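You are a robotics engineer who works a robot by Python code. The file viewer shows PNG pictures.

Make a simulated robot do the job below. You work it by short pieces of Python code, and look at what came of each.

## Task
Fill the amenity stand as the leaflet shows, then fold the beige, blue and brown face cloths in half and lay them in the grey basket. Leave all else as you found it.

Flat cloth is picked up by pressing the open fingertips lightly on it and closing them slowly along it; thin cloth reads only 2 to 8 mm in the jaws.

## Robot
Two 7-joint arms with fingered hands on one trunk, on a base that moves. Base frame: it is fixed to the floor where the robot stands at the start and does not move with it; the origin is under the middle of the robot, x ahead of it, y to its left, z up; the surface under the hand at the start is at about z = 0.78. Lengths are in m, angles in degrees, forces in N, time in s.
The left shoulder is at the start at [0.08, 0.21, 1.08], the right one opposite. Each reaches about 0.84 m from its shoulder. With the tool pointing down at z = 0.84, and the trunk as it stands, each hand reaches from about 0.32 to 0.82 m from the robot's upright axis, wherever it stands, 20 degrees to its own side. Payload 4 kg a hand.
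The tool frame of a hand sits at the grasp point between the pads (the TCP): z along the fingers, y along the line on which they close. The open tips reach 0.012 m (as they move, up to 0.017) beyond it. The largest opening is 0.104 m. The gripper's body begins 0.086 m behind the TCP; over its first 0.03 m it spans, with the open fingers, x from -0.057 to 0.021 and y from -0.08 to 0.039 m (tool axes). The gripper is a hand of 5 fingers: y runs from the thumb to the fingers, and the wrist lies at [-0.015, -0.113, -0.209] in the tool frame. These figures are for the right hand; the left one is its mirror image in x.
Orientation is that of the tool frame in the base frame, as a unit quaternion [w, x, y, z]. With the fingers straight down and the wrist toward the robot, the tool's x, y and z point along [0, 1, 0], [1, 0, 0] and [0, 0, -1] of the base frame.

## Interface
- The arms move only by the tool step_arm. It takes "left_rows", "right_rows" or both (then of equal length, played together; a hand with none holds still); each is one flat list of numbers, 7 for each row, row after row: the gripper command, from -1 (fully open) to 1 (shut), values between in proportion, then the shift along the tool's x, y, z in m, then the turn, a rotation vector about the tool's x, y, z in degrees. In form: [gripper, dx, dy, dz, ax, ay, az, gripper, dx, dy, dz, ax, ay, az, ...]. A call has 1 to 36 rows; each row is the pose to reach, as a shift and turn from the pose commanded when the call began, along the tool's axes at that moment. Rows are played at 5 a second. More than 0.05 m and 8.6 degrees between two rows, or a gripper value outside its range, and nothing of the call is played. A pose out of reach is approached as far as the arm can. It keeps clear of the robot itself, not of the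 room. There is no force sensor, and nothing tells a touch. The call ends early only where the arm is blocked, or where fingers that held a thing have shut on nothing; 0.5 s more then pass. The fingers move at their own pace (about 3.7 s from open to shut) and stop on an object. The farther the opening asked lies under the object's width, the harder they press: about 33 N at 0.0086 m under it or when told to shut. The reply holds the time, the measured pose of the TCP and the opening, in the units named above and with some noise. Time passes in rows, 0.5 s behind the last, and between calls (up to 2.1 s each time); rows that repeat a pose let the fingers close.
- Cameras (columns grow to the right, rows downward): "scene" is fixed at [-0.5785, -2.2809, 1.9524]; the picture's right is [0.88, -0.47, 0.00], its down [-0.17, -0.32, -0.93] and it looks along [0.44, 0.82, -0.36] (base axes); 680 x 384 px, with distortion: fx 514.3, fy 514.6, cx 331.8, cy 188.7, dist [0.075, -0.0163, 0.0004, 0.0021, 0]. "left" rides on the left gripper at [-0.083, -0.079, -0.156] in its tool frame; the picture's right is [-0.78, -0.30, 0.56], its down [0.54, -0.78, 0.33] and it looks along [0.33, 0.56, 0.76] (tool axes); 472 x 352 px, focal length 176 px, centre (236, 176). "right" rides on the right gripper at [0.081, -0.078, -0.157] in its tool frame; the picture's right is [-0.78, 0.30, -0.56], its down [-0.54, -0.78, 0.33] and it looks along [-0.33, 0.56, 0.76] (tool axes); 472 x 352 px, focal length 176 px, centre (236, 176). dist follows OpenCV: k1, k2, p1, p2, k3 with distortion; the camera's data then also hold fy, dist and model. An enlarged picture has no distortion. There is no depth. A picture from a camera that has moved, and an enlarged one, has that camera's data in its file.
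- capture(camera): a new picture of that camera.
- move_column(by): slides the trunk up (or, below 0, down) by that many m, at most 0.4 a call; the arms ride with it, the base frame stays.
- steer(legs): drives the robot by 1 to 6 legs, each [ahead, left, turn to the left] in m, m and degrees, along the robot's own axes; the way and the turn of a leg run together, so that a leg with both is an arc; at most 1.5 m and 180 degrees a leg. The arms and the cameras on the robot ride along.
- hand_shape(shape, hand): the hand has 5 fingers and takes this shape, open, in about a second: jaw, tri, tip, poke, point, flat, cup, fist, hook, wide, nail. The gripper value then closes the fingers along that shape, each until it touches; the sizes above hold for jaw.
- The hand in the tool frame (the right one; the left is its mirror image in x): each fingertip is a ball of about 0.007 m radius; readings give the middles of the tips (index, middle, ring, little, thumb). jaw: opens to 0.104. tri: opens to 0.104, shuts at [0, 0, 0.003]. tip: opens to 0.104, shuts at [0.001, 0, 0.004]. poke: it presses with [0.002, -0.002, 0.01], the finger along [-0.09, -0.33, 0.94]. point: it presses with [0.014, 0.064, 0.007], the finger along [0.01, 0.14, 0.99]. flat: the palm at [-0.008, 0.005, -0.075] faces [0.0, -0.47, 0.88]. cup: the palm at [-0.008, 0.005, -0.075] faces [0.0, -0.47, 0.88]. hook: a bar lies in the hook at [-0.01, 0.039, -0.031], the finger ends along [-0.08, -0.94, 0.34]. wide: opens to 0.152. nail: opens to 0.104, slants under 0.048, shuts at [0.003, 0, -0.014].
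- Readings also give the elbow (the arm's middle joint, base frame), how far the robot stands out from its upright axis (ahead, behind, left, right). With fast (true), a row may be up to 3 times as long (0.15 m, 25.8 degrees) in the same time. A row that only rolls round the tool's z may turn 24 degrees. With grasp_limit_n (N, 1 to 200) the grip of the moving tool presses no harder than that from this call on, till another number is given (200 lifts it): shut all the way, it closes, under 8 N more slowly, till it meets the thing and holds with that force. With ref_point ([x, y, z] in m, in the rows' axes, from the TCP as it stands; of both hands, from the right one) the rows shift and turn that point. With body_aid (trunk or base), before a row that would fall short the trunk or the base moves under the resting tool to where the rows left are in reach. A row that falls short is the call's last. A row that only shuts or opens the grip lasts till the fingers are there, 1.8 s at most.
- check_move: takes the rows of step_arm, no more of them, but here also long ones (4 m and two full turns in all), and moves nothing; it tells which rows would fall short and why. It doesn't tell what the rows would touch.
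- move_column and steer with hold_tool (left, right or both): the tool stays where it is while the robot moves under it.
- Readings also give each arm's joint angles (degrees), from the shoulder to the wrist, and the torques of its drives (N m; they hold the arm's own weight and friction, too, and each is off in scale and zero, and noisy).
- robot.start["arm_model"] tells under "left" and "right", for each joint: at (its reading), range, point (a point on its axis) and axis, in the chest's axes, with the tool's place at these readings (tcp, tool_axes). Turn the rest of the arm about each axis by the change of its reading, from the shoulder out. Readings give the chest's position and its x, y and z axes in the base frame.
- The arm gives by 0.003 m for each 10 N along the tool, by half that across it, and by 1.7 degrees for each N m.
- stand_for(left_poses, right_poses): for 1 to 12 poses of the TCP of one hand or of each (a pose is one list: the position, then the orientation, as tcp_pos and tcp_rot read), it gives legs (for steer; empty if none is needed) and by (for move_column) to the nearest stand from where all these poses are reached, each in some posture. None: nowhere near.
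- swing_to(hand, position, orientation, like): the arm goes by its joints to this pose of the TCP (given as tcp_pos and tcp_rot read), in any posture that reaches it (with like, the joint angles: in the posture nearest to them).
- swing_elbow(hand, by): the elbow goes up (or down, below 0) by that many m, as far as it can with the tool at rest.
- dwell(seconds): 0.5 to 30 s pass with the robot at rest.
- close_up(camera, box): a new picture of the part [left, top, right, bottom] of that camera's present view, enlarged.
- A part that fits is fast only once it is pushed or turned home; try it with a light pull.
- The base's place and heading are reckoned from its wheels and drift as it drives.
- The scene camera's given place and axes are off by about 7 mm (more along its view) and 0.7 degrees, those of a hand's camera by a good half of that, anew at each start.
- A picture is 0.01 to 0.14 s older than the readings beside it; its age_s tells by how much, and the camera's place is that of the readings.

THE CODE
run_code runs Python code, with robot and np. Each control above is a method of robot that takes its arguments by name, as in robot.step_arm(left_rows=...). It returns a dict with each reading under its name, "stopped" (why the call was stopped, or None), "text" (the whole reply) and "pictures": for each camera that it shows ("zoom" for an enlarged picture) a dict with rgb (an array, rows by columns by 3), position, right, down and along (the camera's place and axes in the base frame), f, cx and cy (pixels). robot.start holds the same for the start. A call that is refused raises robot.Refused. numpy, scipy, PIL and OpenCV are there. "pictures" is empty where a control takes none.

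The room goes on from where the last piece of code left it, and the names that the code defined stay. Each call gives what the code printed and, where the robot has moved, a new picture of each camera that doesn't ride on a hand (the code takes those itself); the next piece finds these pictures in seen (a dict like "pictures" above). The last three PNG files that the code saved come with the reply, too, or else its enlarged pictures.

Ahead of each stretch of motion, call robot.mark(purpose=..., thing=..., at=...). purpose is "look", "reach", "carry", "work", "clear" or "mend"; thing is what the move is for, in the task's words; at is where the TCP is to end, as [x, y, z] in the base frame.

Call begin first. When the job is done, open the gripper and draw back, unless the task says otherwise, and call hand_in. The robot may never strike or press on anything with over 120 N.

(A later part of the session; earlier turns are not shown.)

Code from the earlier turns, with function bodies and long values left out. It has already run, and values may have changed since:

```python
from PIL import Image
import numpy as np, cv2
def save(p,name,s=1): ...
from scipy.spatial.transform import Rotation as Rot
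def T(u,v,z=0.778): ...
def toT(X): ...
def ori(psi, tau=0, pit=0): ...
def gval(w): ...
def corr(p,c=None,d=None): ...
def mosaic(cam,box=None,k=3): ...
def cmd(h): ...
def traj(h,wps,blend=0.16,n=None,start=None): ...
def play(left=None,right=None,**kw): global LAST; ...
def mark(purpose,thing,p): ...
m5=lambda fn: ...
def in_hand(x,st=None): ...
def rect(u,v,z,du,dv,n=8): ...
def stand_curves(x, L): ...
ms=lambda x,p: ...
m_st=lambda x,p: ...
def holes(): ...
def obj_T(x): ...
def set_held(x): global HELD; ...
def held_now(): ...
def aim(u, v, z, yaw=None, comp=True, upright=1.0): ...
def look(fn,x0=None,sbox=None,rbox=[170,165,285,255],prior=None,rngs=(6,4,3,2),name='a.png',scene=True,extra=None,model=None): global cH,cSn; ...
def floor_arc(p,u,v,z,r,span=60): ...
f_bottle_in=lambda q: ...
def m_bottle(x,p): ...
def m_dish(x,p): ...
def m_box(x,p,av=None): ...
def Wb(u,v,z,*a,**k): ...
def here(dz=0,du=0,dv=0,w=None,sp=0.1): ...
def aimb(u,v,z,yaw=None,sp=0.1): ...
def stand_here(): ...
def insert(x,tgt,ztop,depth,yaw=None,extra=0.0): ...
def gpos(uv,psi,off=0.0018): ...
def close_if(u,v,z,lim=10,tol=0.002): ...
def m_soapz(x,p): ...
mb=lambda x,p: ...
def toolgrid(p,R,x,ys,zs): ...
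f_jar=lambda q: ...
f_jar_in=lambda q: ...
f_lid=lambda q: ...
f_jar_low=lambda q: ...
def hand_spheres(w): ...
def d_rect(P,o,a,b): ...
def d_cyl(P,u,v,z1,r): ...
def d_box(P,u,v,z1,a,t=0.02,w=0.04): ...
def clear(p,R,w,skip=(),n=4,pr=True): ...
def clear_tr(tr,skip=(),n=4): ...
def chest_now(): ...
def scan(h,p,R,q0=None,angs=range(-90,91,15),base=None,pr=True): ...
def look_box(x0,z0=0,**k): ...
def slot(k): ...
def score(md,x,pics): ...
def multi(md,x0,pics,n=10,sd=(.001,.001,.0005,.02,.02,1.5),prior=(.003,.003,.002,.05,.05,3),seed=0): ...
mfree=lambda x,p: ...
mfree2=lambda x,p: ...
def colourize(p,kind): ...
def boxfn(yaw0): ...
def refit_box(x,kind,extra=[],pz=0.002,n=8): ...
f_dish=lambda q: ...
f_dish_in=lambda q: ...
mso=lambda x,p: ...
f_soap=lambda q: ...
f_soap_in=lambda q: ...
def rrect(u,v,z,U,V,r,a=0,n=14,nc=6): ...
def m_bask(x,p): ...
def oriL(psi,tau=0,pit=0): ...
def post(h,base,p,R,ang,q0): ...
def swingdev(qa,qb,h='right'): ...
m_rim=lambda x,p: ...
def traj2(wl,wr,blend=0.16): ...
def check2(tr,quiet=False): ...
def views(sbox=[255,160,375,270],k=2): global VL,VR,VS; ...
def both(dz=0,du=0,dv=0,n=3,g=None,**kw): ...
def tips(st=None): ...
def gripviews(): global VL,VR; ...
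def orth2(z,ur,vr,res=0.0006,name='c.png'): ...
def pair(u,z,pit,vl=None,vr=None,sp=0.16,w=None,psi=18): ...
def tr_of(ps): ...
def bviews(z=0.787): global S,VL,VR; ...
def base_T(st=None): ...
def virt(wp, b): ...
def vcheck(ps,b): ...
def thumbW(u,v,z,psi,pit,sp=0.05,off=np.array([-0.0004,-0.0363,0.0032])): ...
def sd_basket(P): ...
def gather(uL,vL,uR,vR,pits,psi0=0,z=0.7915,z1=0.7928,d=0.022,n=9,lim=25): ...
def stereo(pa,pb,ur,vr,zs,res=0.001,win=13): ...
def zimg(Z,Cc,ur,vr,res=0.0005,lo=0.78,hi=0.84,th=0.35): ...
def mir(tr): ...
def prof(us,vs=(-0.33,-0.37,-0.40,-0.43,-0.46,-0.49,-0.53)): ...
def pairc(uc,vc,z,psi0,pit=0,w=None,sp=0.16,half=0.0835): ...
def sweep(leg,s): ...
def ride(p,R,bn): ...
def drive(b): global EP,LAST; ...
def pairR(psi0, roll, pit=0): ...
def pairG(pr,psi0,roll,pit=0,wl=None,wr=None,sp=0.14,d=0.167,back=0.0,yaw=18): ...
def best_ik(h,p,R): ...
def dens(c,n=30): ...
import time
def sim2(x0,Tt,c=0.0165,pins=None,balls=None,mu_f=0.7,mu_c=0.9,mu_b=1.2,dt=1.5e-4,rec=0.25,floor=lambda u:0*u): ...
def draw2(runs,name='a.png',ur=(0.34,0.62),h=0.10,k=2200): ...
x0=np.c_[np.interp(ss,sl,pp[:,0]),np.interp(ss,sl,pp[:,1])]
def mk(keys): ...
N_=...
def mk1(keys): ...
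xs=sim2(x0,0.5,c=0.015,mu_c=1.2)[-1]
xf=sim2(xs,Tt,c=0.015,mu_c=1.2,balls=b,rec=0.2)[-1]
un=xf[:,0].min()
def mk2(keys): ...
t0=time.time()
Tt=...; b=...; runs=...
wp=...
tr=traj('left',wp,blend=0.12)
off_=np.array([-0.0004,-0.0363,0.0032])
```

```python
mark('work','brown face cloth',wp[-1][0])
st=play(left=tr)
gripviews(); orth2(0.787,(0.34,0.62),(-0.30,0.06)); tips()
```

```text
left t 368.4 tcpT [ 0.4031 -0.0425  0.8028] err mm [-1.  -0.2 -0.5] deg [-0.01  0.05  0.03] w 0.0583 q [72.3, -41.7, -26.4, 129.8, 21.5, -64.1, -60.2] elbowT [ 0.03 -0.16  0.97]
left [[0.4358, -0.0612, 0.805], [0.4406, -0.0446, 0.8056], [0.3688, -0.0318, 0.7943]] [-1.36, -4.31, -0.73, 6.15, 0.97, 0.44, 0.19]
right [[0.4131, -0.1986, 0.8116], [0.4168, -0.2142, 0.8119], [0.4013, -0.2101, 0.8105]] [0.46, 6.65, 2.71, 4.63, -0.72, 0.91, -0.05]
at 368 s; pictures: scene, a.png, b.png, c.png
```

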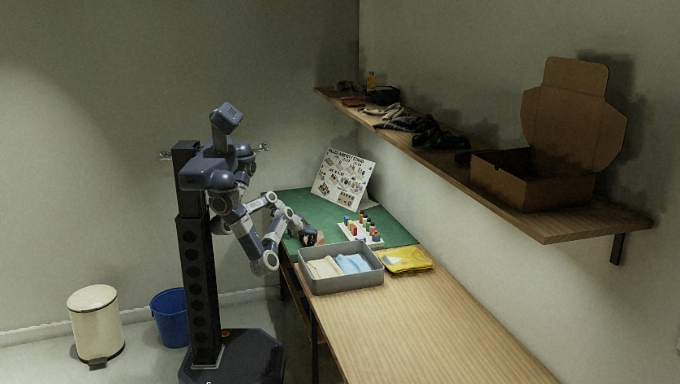

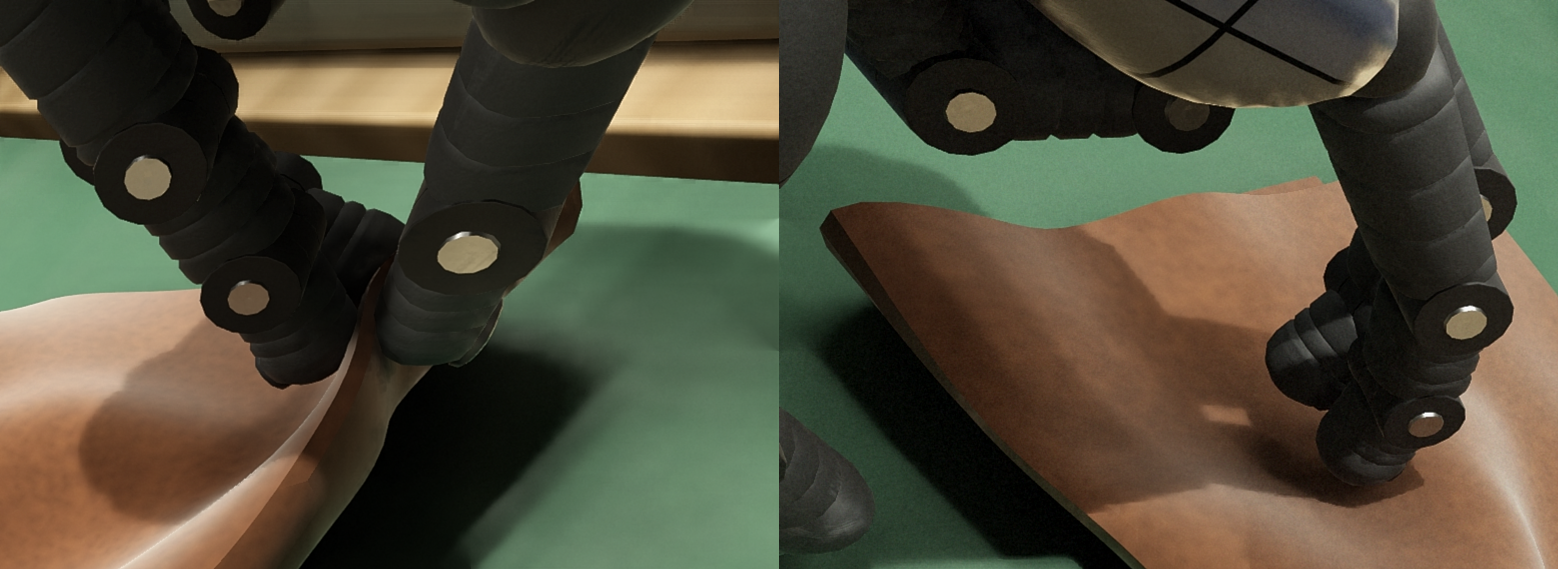

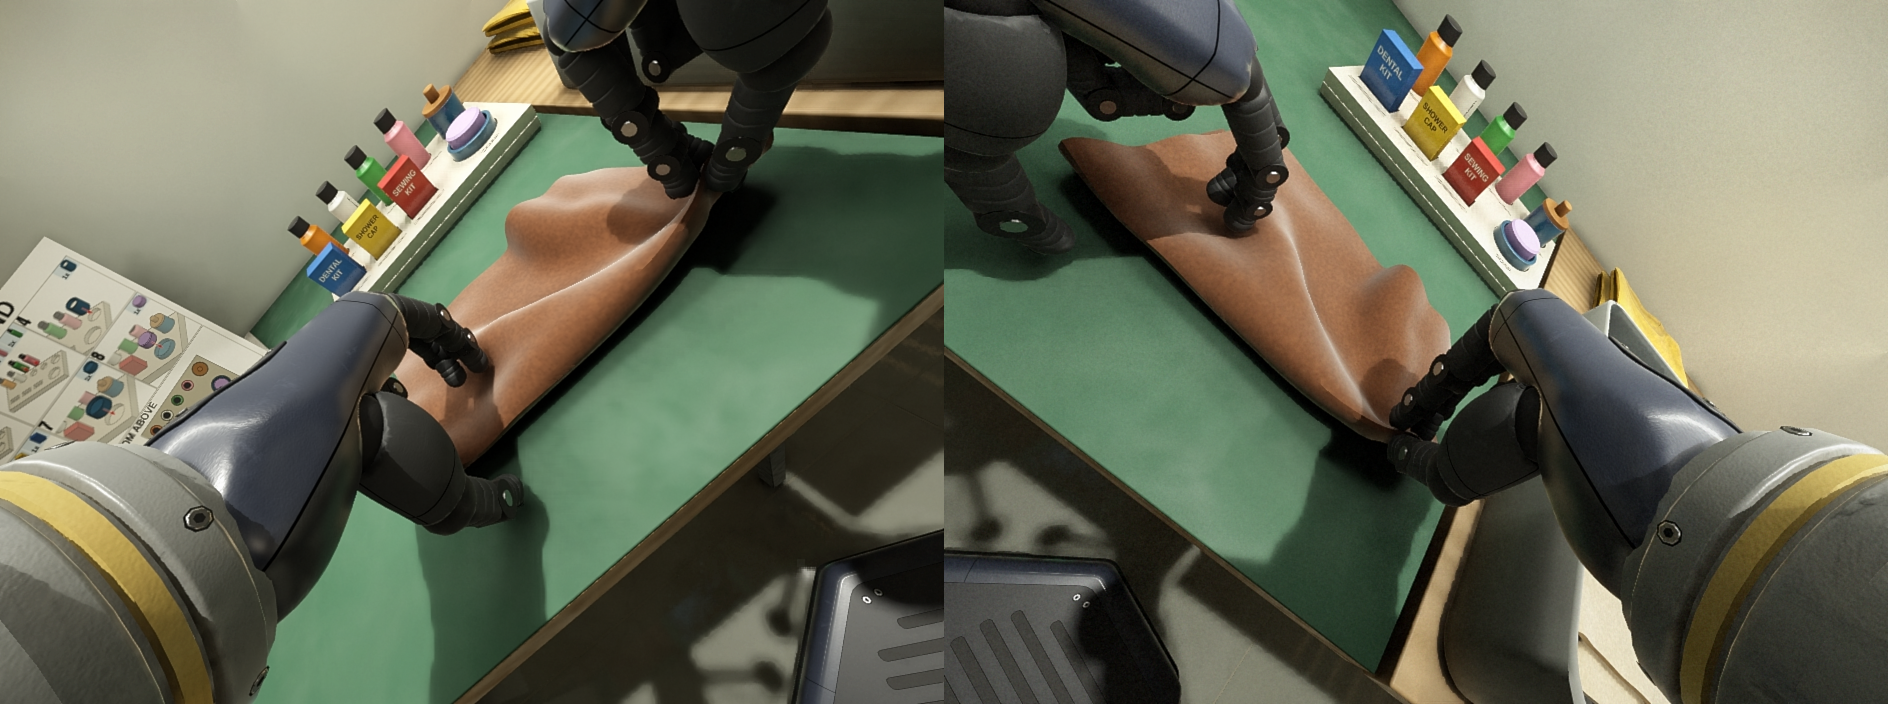

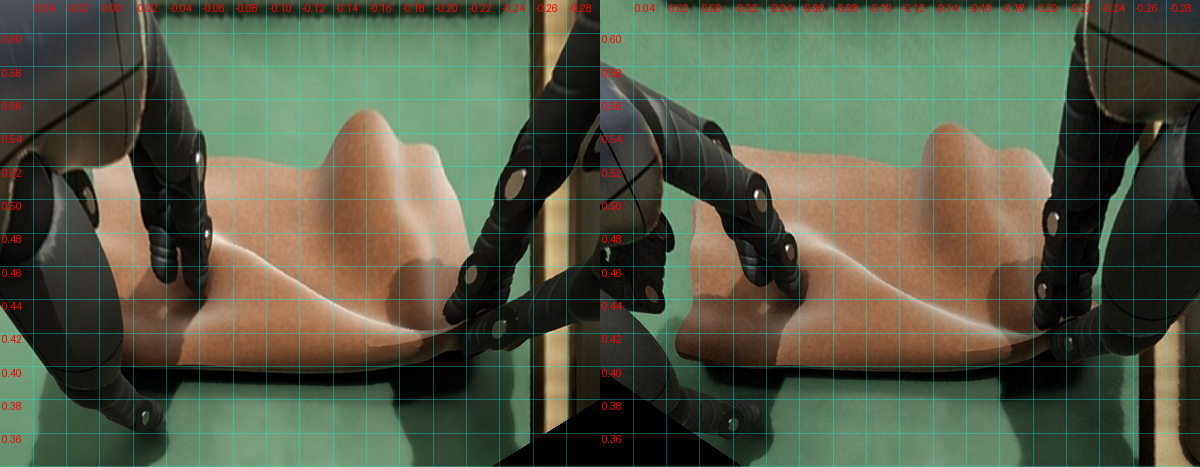

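```python
VL=corr(mosaic('left',k=4));VR=corr(mosaic('right',k=4))
ur=(0.38,0.56);vr=(-0.22,0.02)
Z,Cc=stereo(VL,VR,ur,vr,np.arange(0.779,0.825,0.0005))
prof(np.arange(0.395,0.54,0.005),vs=(-0.015,-0.025,-0.035,-0.045,-0.055,-0.07,-0.085,-0.11,-0.14,-0.17))
A=corr(mosaic('left',box=[185,120,310,250],k=6));B=corr(mosaic('right',box=[30,45,200,150],k=6))
save(A,'a.png',1.6);save(B,'b.png',1.6)
Image.fromarray(cv2.applyColorMap(np.clip((Z-0.78)/0.035*255,0,255).astype(np.uint8),cv2.COLORMAP_JET)[...,::-1]*(Cc>0.3)[...,None].astype(np.uint8)).resize((960,720)).save('c.png')
```

```text
0.395   -   0.786 0.785 0.779 0.779 0.779 0.779 0.779 0.779 0.779
0.400 0.783 0.784 0.784 0.784 0.783 0.783 0.784 0.781 0.783 0.784
0.405 0.783 0.784 0.785 0.794 0.795 0.783 0.784 0.781 0.782 0.783
0.410 0.782 0.783 0.787 0.793 0.794 0.803 0.798 0.802 0.781 0.781
0.415   -   0.787 0.787 0.792 0.793 0.800 0.800 0.802 0.782 0.793
0.420   -   0.786 0.786 0.790 0.792 0.797 0.799 0.802 0.783 0.790
0.425   -   0.785 0.785 0.788 0.790 0.796 0.799 0.802 0.792 0.788
0.430 0.780 0.784 0.784 0.786 0.791 0.793 0.799 0.800 0.791 0.786
0.435   -   0.784 0.784 0.784 0.789 0.792 0.799 0.798 0.791 0.785
0.440 0.786 0.785 0.783 0.782 0.785 0.793 0.800 0.798 0.791 0.785
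0.445 0.785 0.791 0.810 0.809 0.783 0.793 0.799 0.797 0.788 0.788
0.450 0.786 0.804 0.820 0.814 0.814 0.818 0.797 0.797 0.785 0.791
0.455 0.783   -   0.819 0.824   -     -   0.795 0.795 0.784 0.793
0.460 0.801   -     -     -     -     -   0.794   -   0.784 0.794
0.465 0.824   -     -     -     -     -   0.793   -   0.786 0.798
0.470 0.823   -     -     -     -     -   0.792 0.785 0.786 0.799
0.475 0.822 0.779   -     -     -   0.787 0.790 0.784 0.793 0.800
0.480   -   0.779   -     -     -     -   0.787 0.783 0.798 0.801
0.485   -     -     -     -     -     -   0.785 0.783 0.797 0.802
0.490   -     -   0.794 0.796   -     -   0.784 0.783 0.804 0.802
0.495   -     -   0.792 0.793   -     -   0.784 0.784 0.804 0.803
0.500   -     -   0.806 0.809   -     -   0.784 0.784 0.815 0.802
0.505   -     -   0.805 0.807   -     -   0.784 0.785 0.812 0.801
0.510   -     -     -     -     -     -   0.784 0.785 0.811 0.801
0.515   -     -     -     -     -     -   0.783 0.785 0.811 0.804
0.520   -     -     -     -     -     -   0.783 0.784 0.808 0.805
0.525   -     -     -     -     -   0.815 0.783 0.783 0.804   -  
0.530   -     -   0.812   -   0.820   -   0.782 0.783 0.801   -  
0.535   -     -   0.810   -     -     -   0.782 0.781 0.798   -  
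0.540   -     -     -     -   0.798   -   0.781 0.802 0.794 0.821
at 368 s; pictures: a.png, b.png, c.png
```

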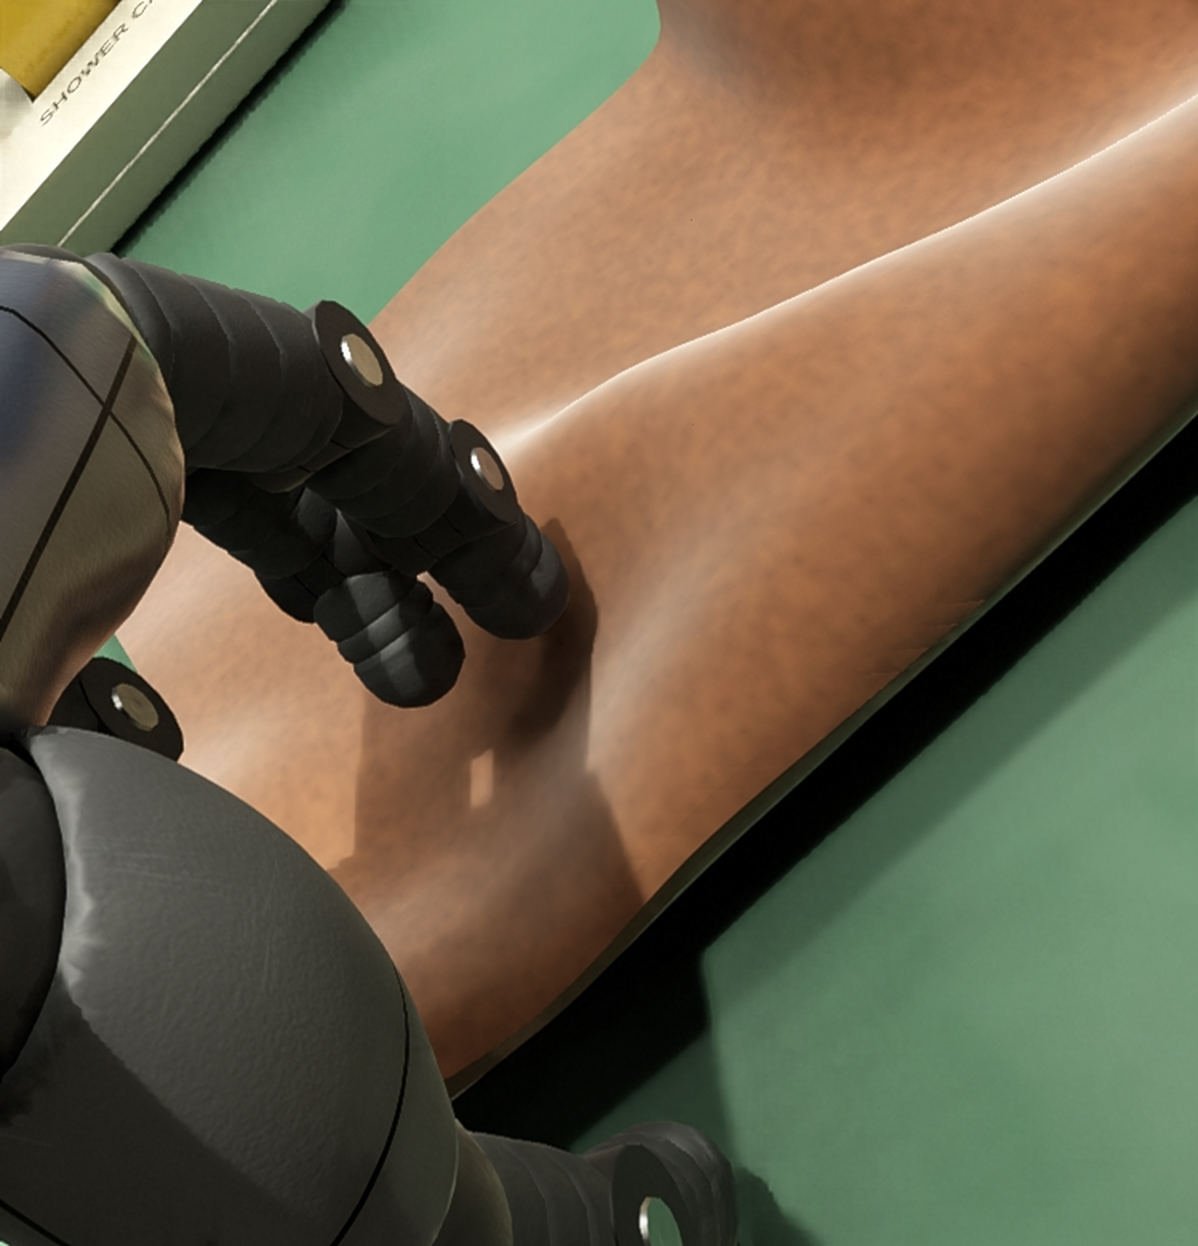

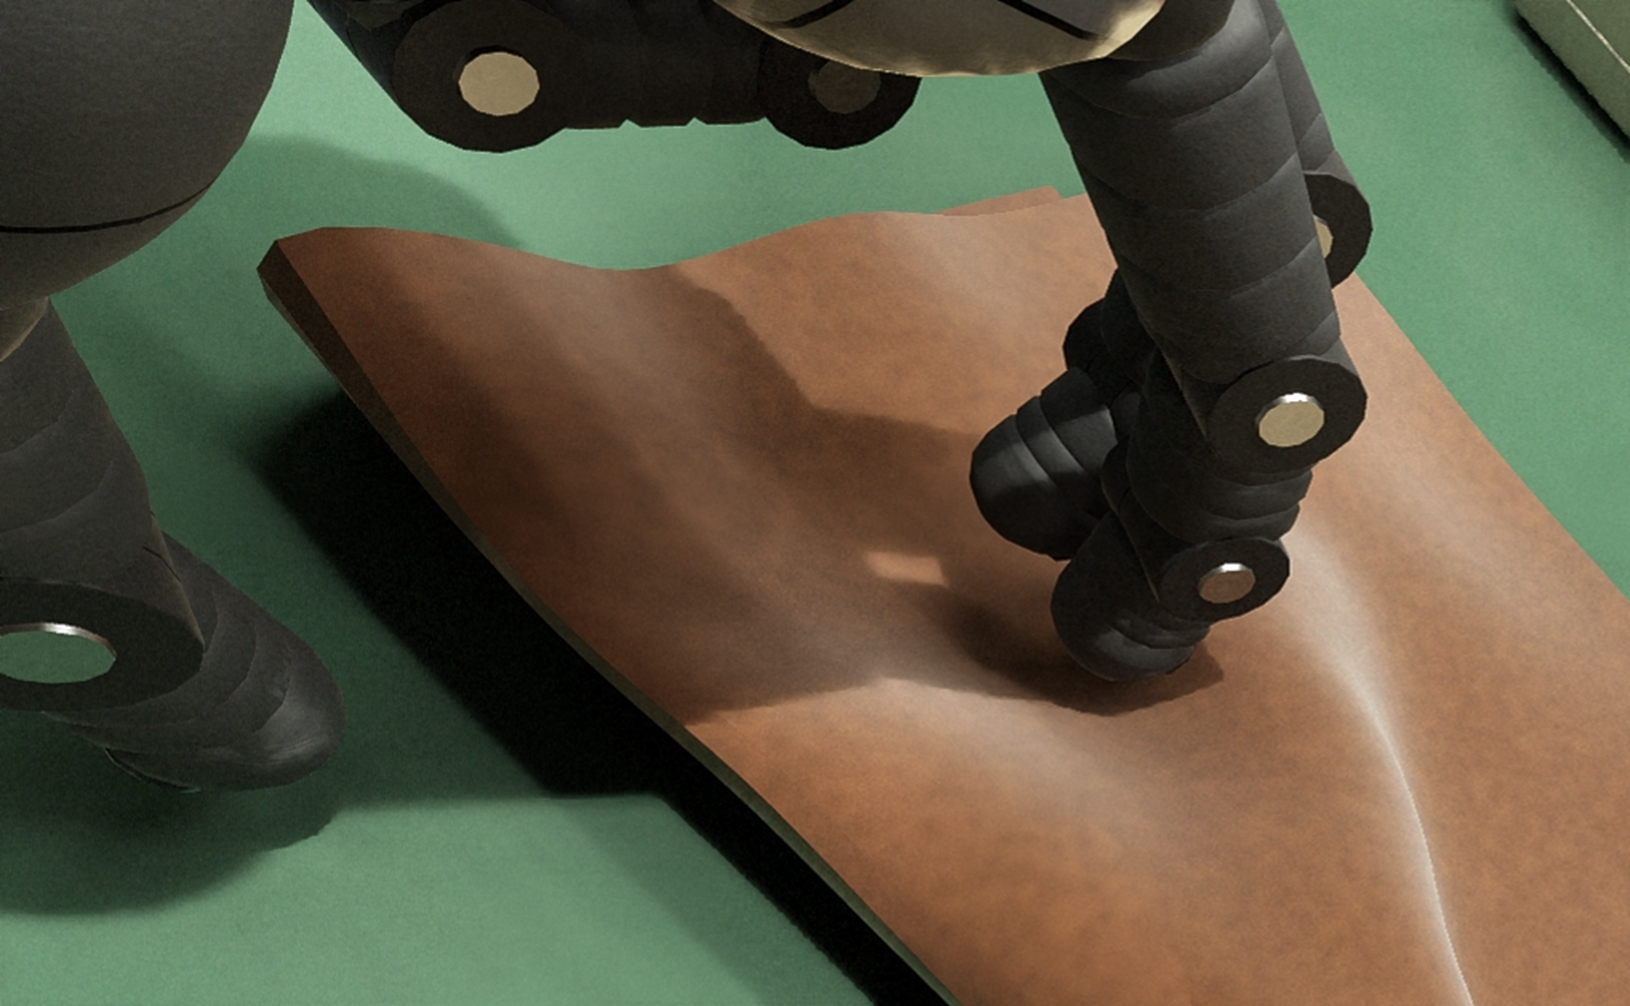

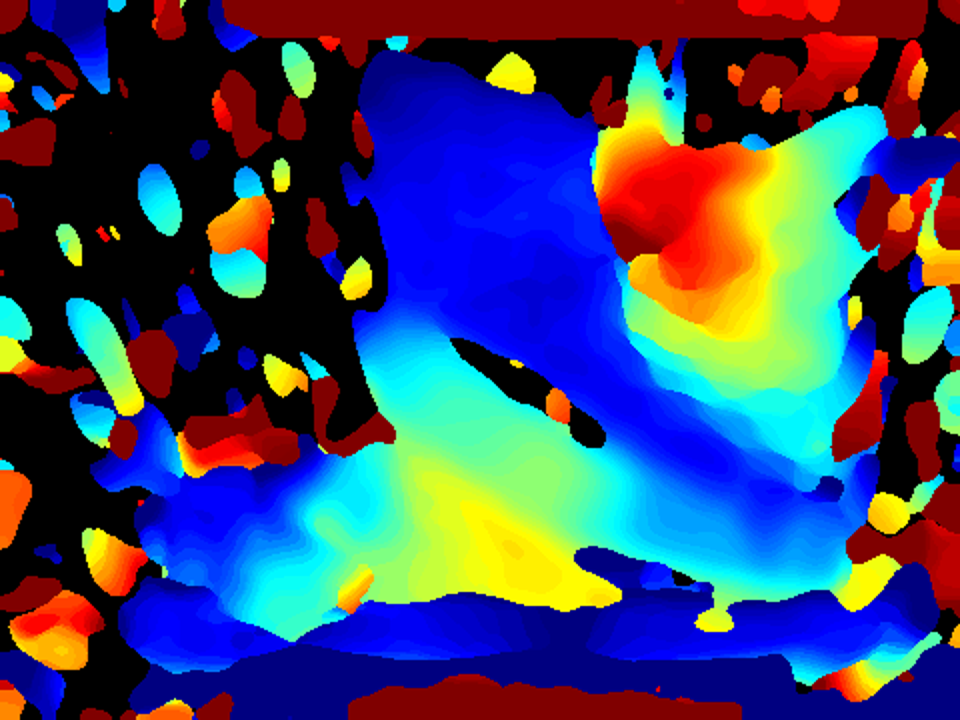

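```python
def vpose(uc,vc,w,zf,pit,psi=-16):
    R=ori(psi,0,pit);p=T(uc,vc,0.8);f=p+R@np.array([0,0.0065+w/2,0.0036]);p[2]+=zf-f[2];return p,R
p0,R0=vpose(0.4215,-0.032,0.058,0.7958,5.2);p1,R1=vpose(0.419,-0.034,0.058,0.8035,7)
t1=traj('left',[(p1,R1,None,0.05),(p0,R0,None,0.025)],blend=0.1)
t2=[]
for i in range(1,12):
    s=min(1,i/10);w_=0.058*(1-s)+0.005*s
    p,R=vpose(0.4215-0.011*s,-0.032+0.003*s,w_,0.7958+0.0006*s**3,5.2+6*s**1.7);t2.append((p,R,1.0))
for (p,R,g),w_ in zip(t1[-2:]+t2,[0.058,0.058]+list(np.linspace(0.053,0.005,10))+[0.005]):print(toT(p+R@np.array([0,-0.0073-w_/2,0.0032])).round(4),toT(p+R@np.array([0,0.0065+w_/2,0.0036])).round(4))
print(len(t1));ok=check2({'left':t1+t2})
if ok:
    mark('reach','brown face cloth',p0)
    st=play(left=t1);tips()
    gripviews()
```

```text
[ 0.3869 -0.0223  0.7901] [ 0.4556 -0.042   0.7963]
[ 0.387  -0.0221  0.7897] [ 0.4558 -0.0418  0.7958]
[ 0.3883 -0.0225  0.79  ] [ 0.4523 -0.0408  0.7958]
[ 0.3898 -0.0229  0.7902] [ 0.4487 -0.0398  0.7958]
[ 0.3913 -0.0234  0.7904] [ 0.445  -0.0388  0.7958]
[ 0.3928 -0.0238  0.7905] [ 0.4414 -0.0378  0.7958]
[ 0.3943 -0.0243  0.7907] [ 0.4377 -0.0367  0.7959]
[ 0.3958 -0.0247  0.7909] [ 0.4341 -0.0357  0.7959]
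[ 0.3973 -0.0252  0.7913] [ 0.4305 -0.0347  0.796 ]
[ 0.3988 -0.0256  0.7917] [ 0.4269 -0.0337  0.7961]
[ 0.4004 -0.0261  0.7924] [ 0.4233 -0.0326  0.7962]
[ 0.4019 -0.0265  0.7931] [ 0.4197 -0.0316  0.7964]
[ 0.4019 -0.0265  0.7931] [ 0.4197 -0.0316  0.7964]
6
['every row is in reach']
left t 369.8 tcpT [ 0.421  -0.0318  0.7956] err mm [-0.5  0.2 -0.6] deg [-0.3   0.02  0.15] w 0.0583 q [75.4, -33.7, -32.5, 126.5, 15.4, -69.1, -52.9] elbowT [ 0.05 -0.14  0.94]
left [[0.4537, -0.0506, 0.7956], [0.4586, -0.034, 0.7961], [0.3863, -0.021, 0.7893]] [-1.34, -3.76, -0.75, 6.23, 0.89, 0.74, 0.2]
right [[0.413, -0.1985, 0.8116], [0.4168, -0.2141, 0.8119], [0.4013, -0.21, 0.8105]] [0.34, 6.52, 2.77, 4.7, -0.73, 0.99, -0.06]
at 370 s; pictures: scene, a.png, b.png
```

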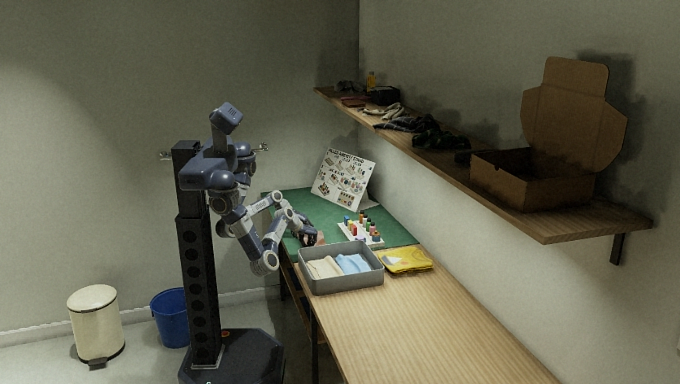

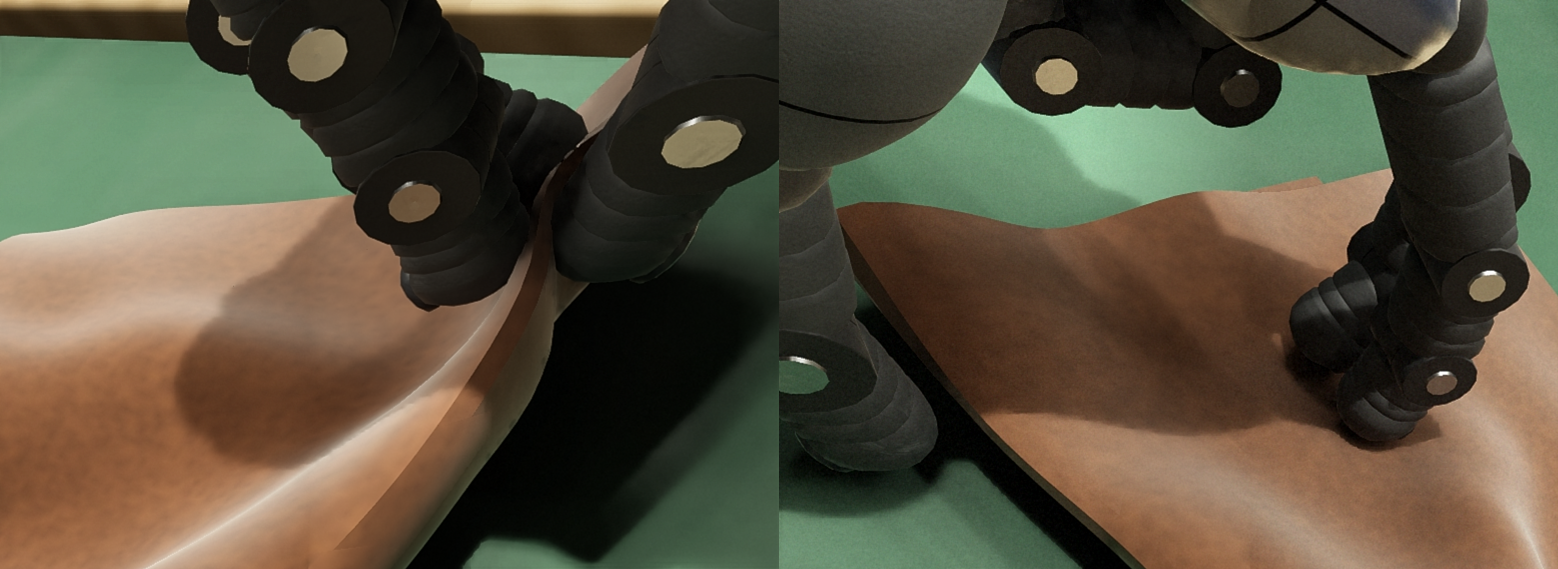

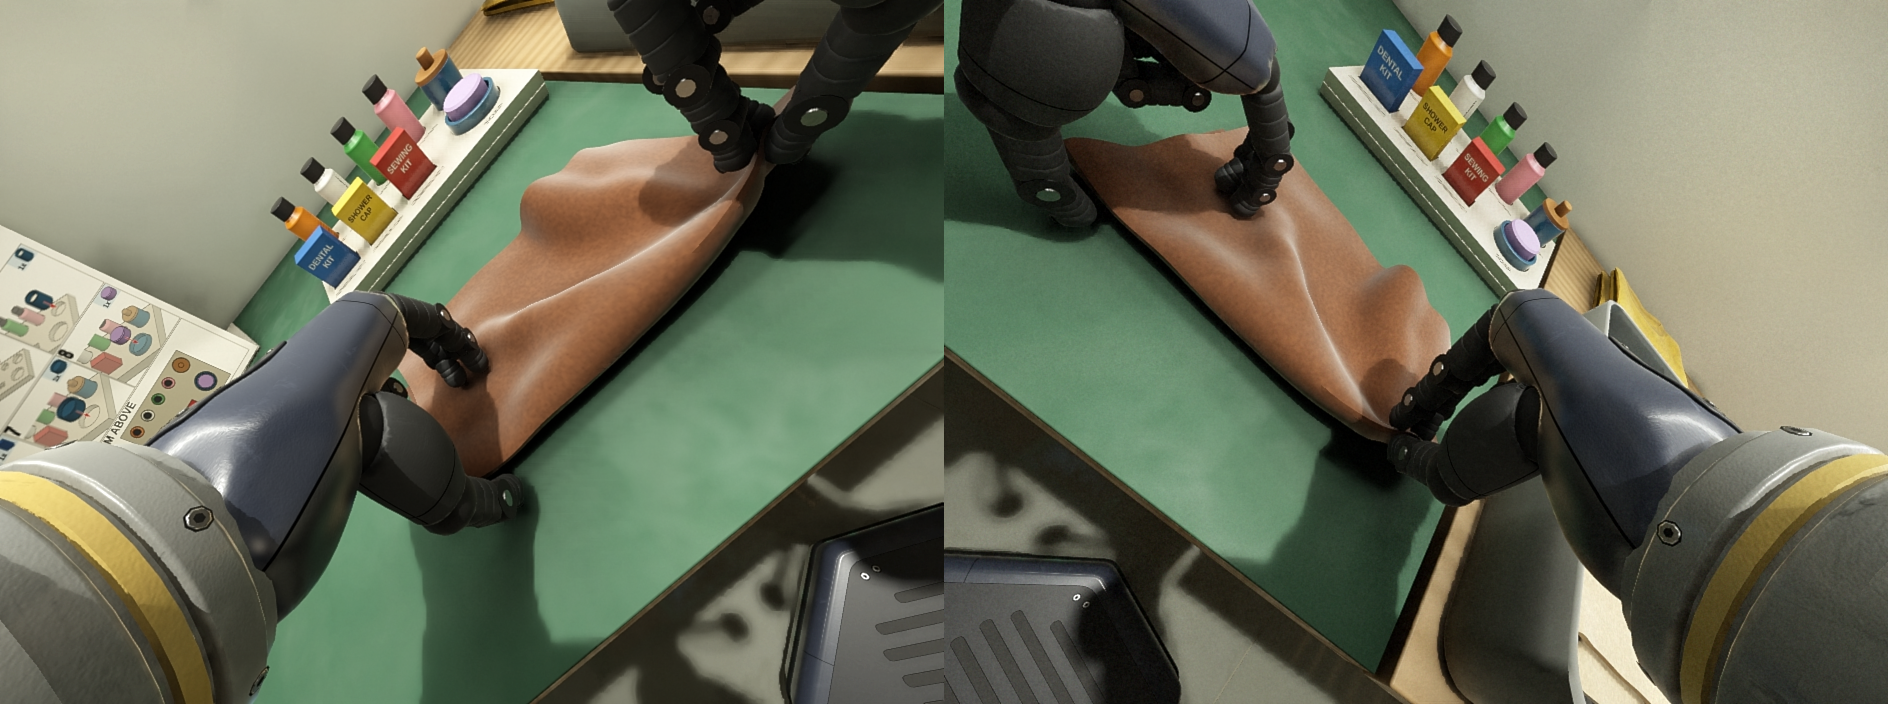

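```python
mark('reach','brown face cloth',t2[-1][0])
st=play(left=t2,grasp_limit_n=14);tips()
gripviews();orth2(0.787,(0.34,0.62),(-0.30,0.06))
```

```text
left t 372.5 tcpT [ 0.4105 -0.0286  0.7981] err mm [-0.   0.4 -0.1] deg [-0.04  0.19  0.02] w 0.0 q [72.4, -38.9, -22.7, 127.7, 27.6, -64.3, -63.2] elbowT [ 0.03 -0.15  0.96]
left [[0.413, -0.0395, 0.7944], [0.4198, -0.0229, 0.7932], [0.3986, -0.0252, 0.7909]] [-1.52, -4.91, -0.32, 5.61, 0.4, 0.02, 0.25]
right [[0.413, -0.1985, 0.8116], [0.4168, -0.2141, 0.8119], [0.4013, -0.21, 0.8105]] [0.09, 6.54, 2.86, 4.2, -0.76, 0.98, 0.0]
at 373 s; pictures: scene, a.png, b.png, c.png
```

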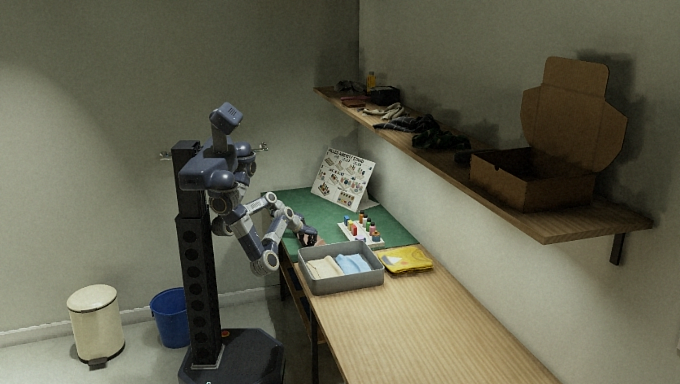

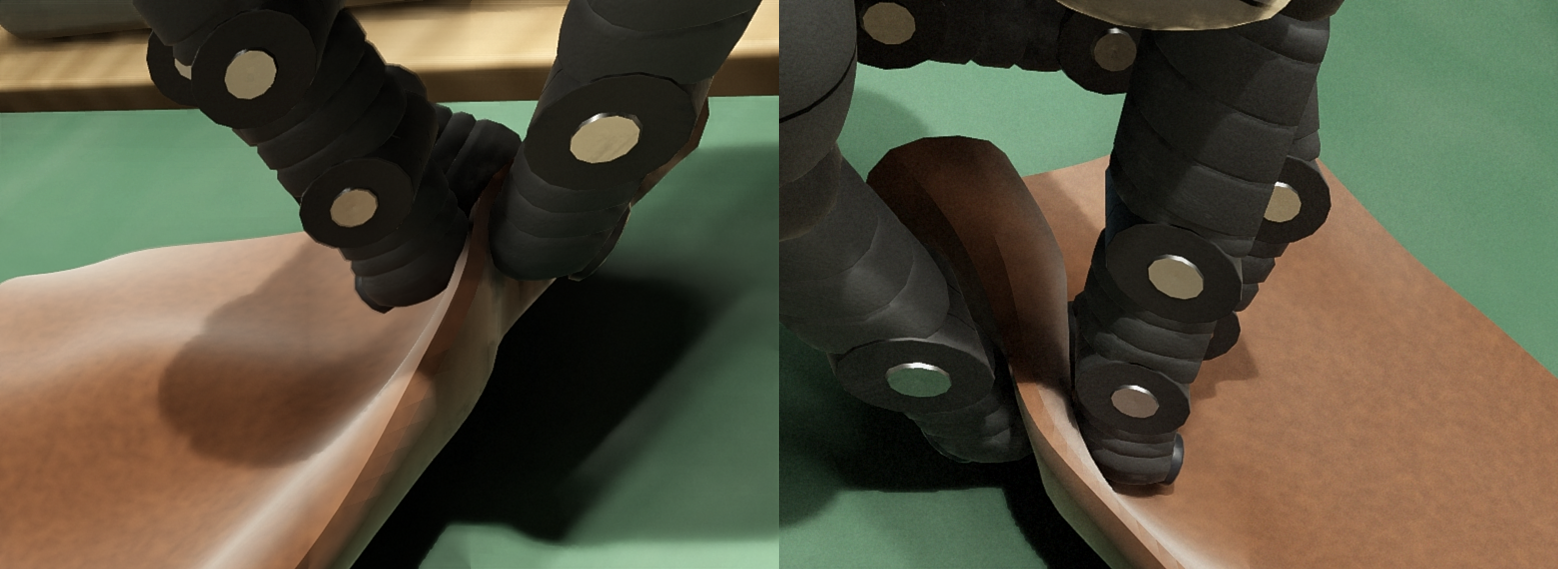

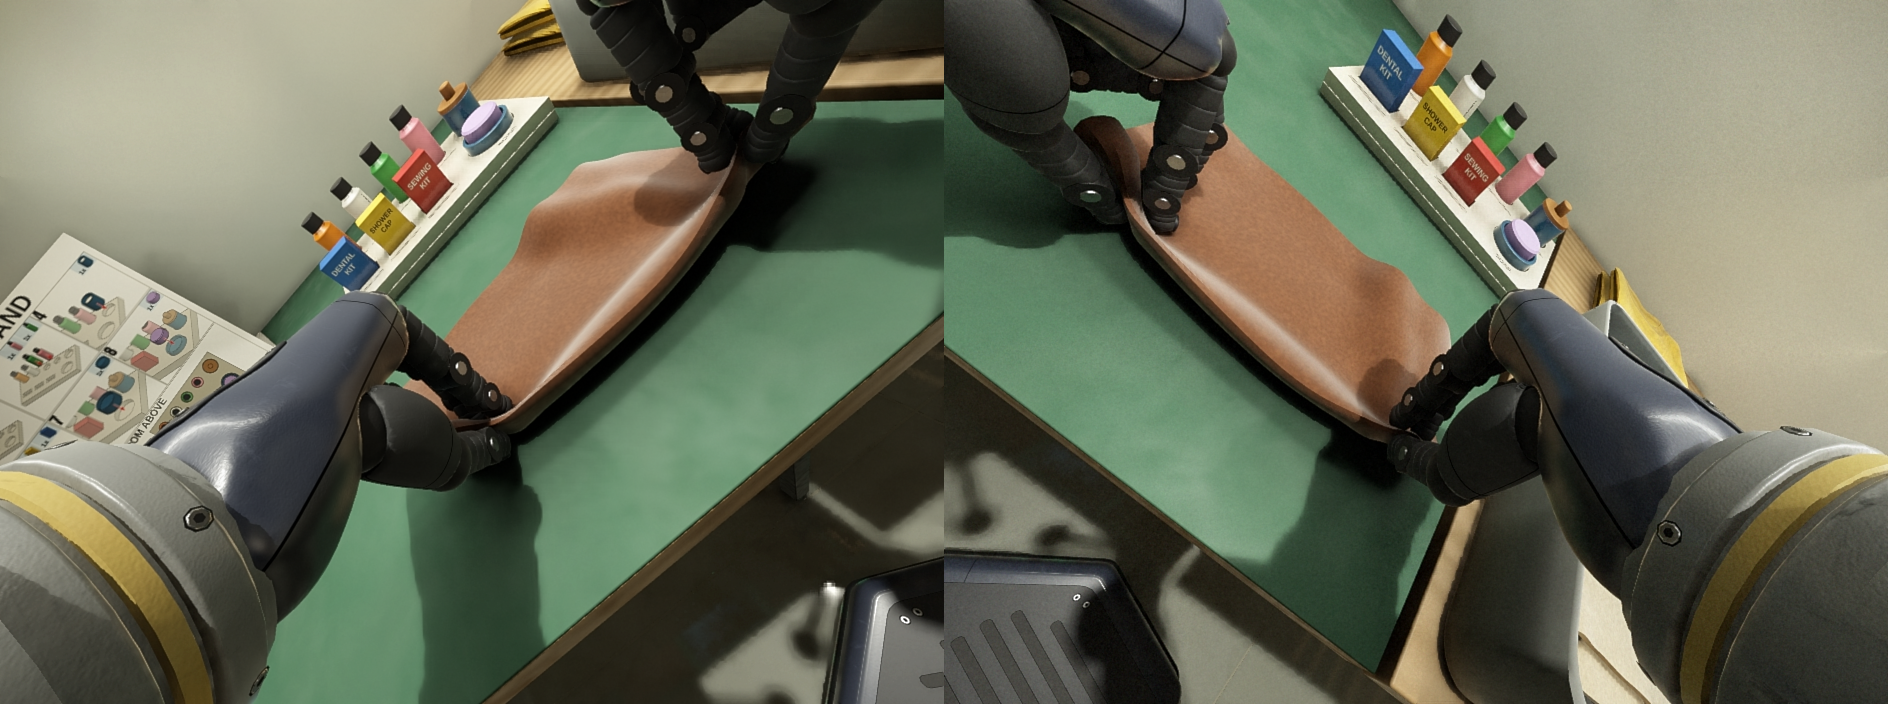

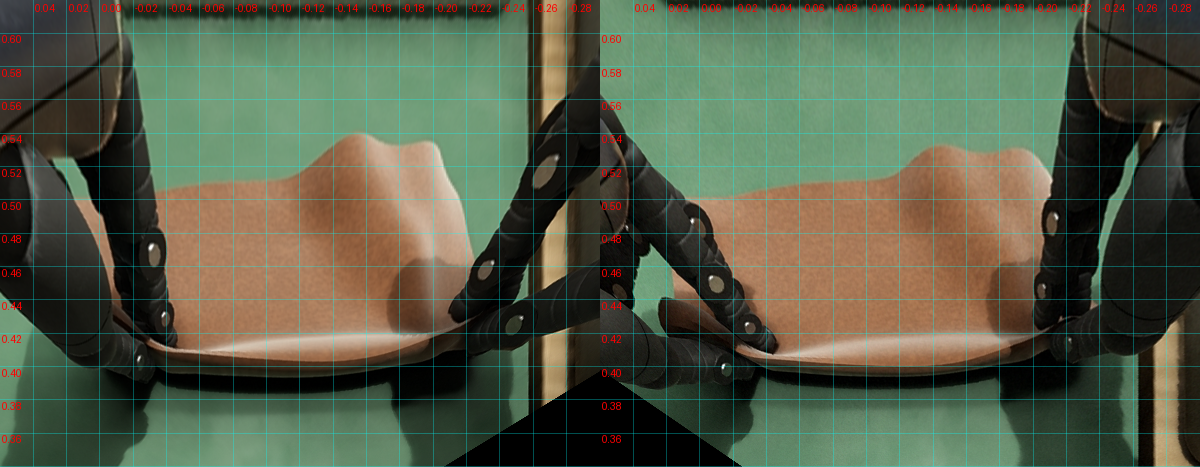

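```python
A1=corr(mosaic('left',box=[200,175,280,235],k=8));B1=corr(mosaic('right',box=[55,50,135,130],k=8))
A2=corr(mosaic('left',box=[330,40,410,110],k=8));B2=corr(mosaic('right',box=[190,180,270,240],k=8))
def gam(p,g=1.7): return np.clip(255*(np.asarray(p['rgb'])/255.)**(1/g),0,255).astype(np.uint8)
def hs(ims,name,s=1.3):
    H=max(i.shape[0] for i in ims);im=np.hstack([np.pad(i,((0,H-i.shape[0]),(0,0),(0,0))) for i in ims]);Image.fromarray(im).resize((int(im.shape[1]*s),int(H*s)),Image.LANCZOS).save(name)
hs([gam(A1),gam(B1)],'a.png',1.4);hs([gam(A2),gam(B2)],'b.png',1.4)
print(A1['rgb'].shape,B1['rgb'].shape,A2['rgb'].shape,B2['rgb'].shape)
```

```text
(480, 640, 3) (640, 640, 3) (560, 640, 3) (480, 640, 3)
at 373 s; pictures: a.png, b.png
```

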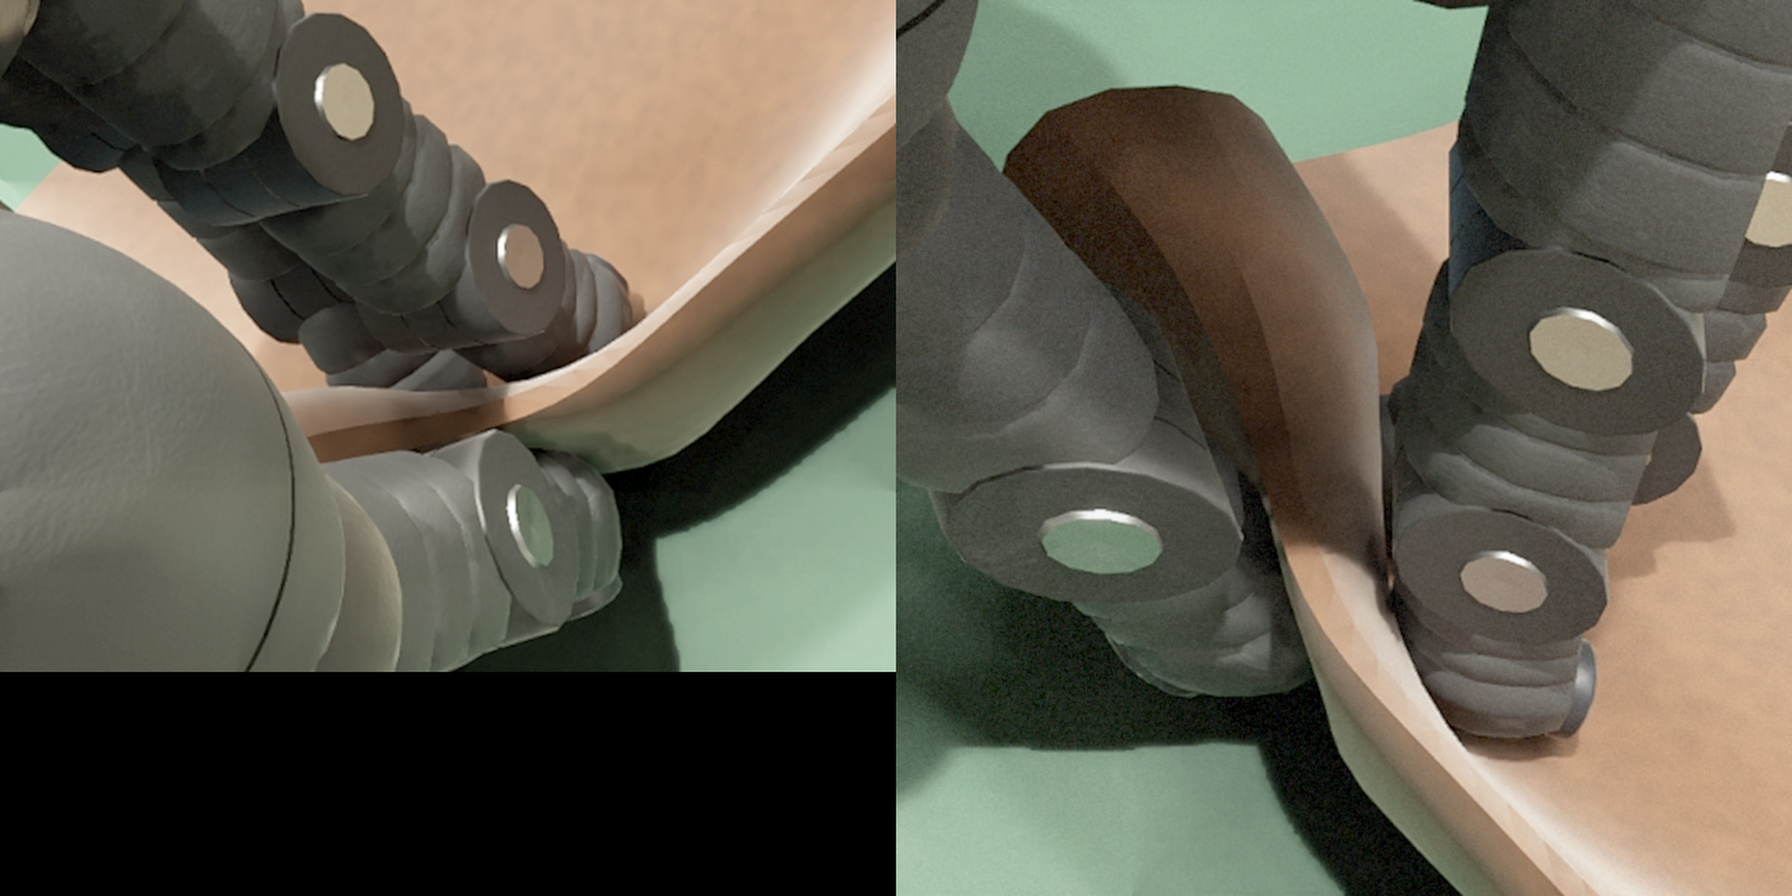

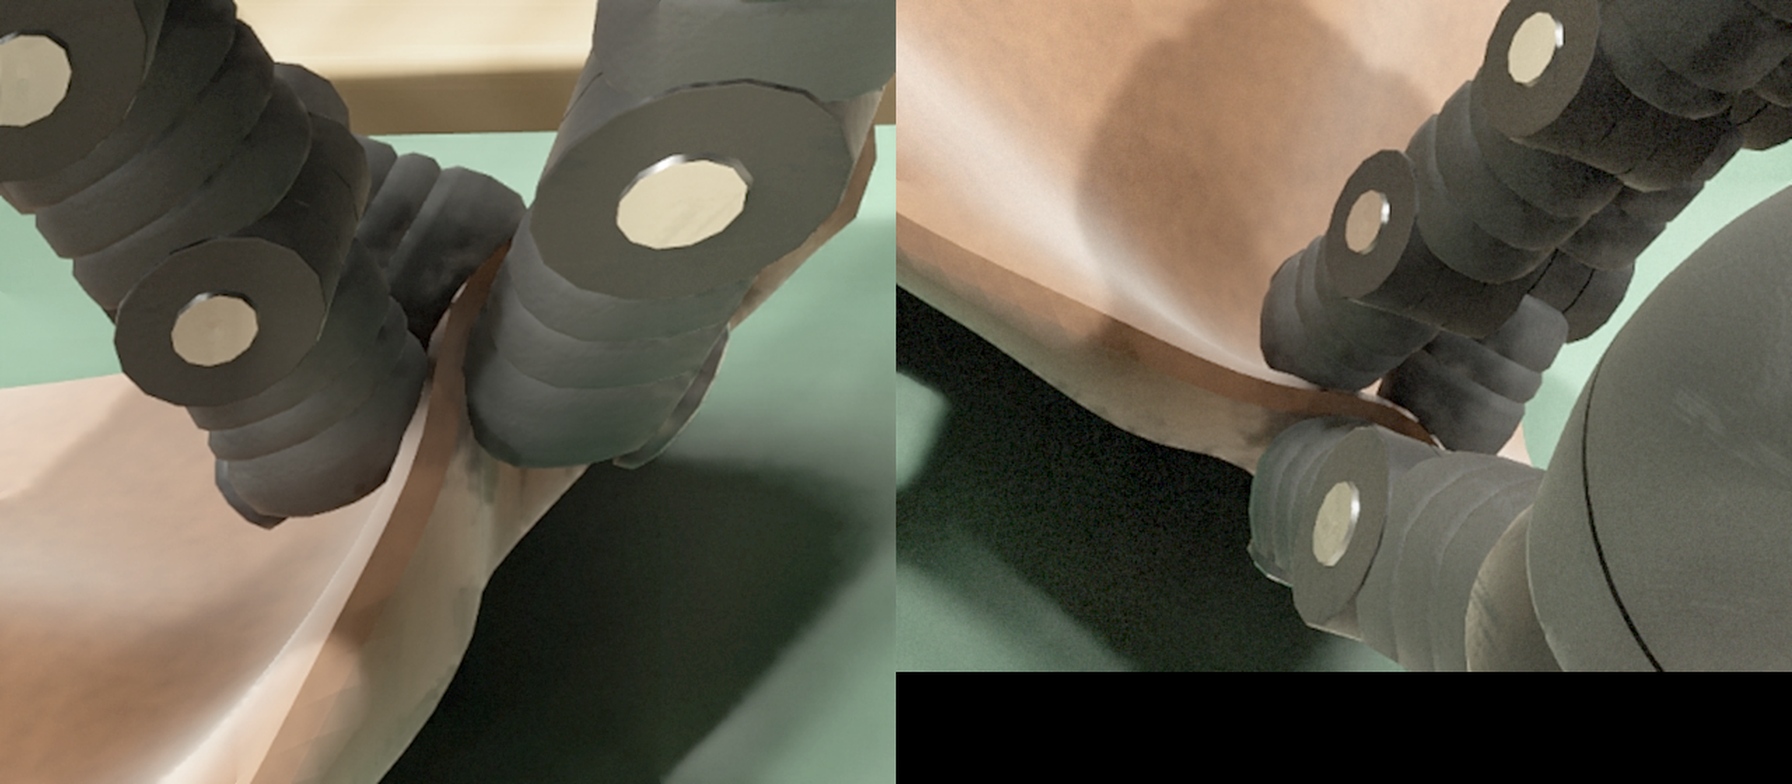

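```python
pa,Ra=vpose(0.4095,-0.203,0.044,0.809,6,psi=14);pb,Rb=vpose(0.409,-0.202,0.044,0.7968,6.5,psi=14)
pc,Rc_=cmd('right');g_=gval(0.046)
t1=[]
for i in range(1,10):
    s=i/9;s1=min(1,i/5);s2=np.clip((i-3)/6,0,1);s2=s2*s2*(3-2*s2)
    p=pc+(pb-pc)*np.array([s1,s1,s2]);R=(Rot.from_rotvec(Rot.from_matrix(Rb@Rc_.T).as_rotvec()*s)).as_matrix()@Rc_
    t1.append((p,R,g_))
print(check2({'right':t1}))
mark('mend','brown face cloth',pb)
st=play(right=t1);tips();gripviews()
```

```text
['every row is in reach']
True
right t 376.2 tcpT [ 0.4087 -0.2031  0.7962] err mm [-0.3 -1.1 -1. ] deg [ 0.34 -0.28  0.  ] w 0.0463 q [19.8, 29.9, -89.6, 102.4, -0.8, -70.5, 47.5] elbowT [ 0.14 -0.5   0.92]
left [[0.4098, -0.0416, 0.7944], [0.4188, -0.0208, 0.7929], [0.3981, -0.0266, 0.7909]] [-0.96, -4.21, 0.41, 5.55, 0.19, 0.5, 0.15]
right [[0.4348, -0.1879, 0.7965], [0.4397, -0.2031, 0.796], [0.3787, -0.2104, 0.7893]] [-0.13, 6.13, 2.41, 4.77, -0.57, 1.04, -0.05]
at 376 s; pictures: scene, a.png, b.png
```

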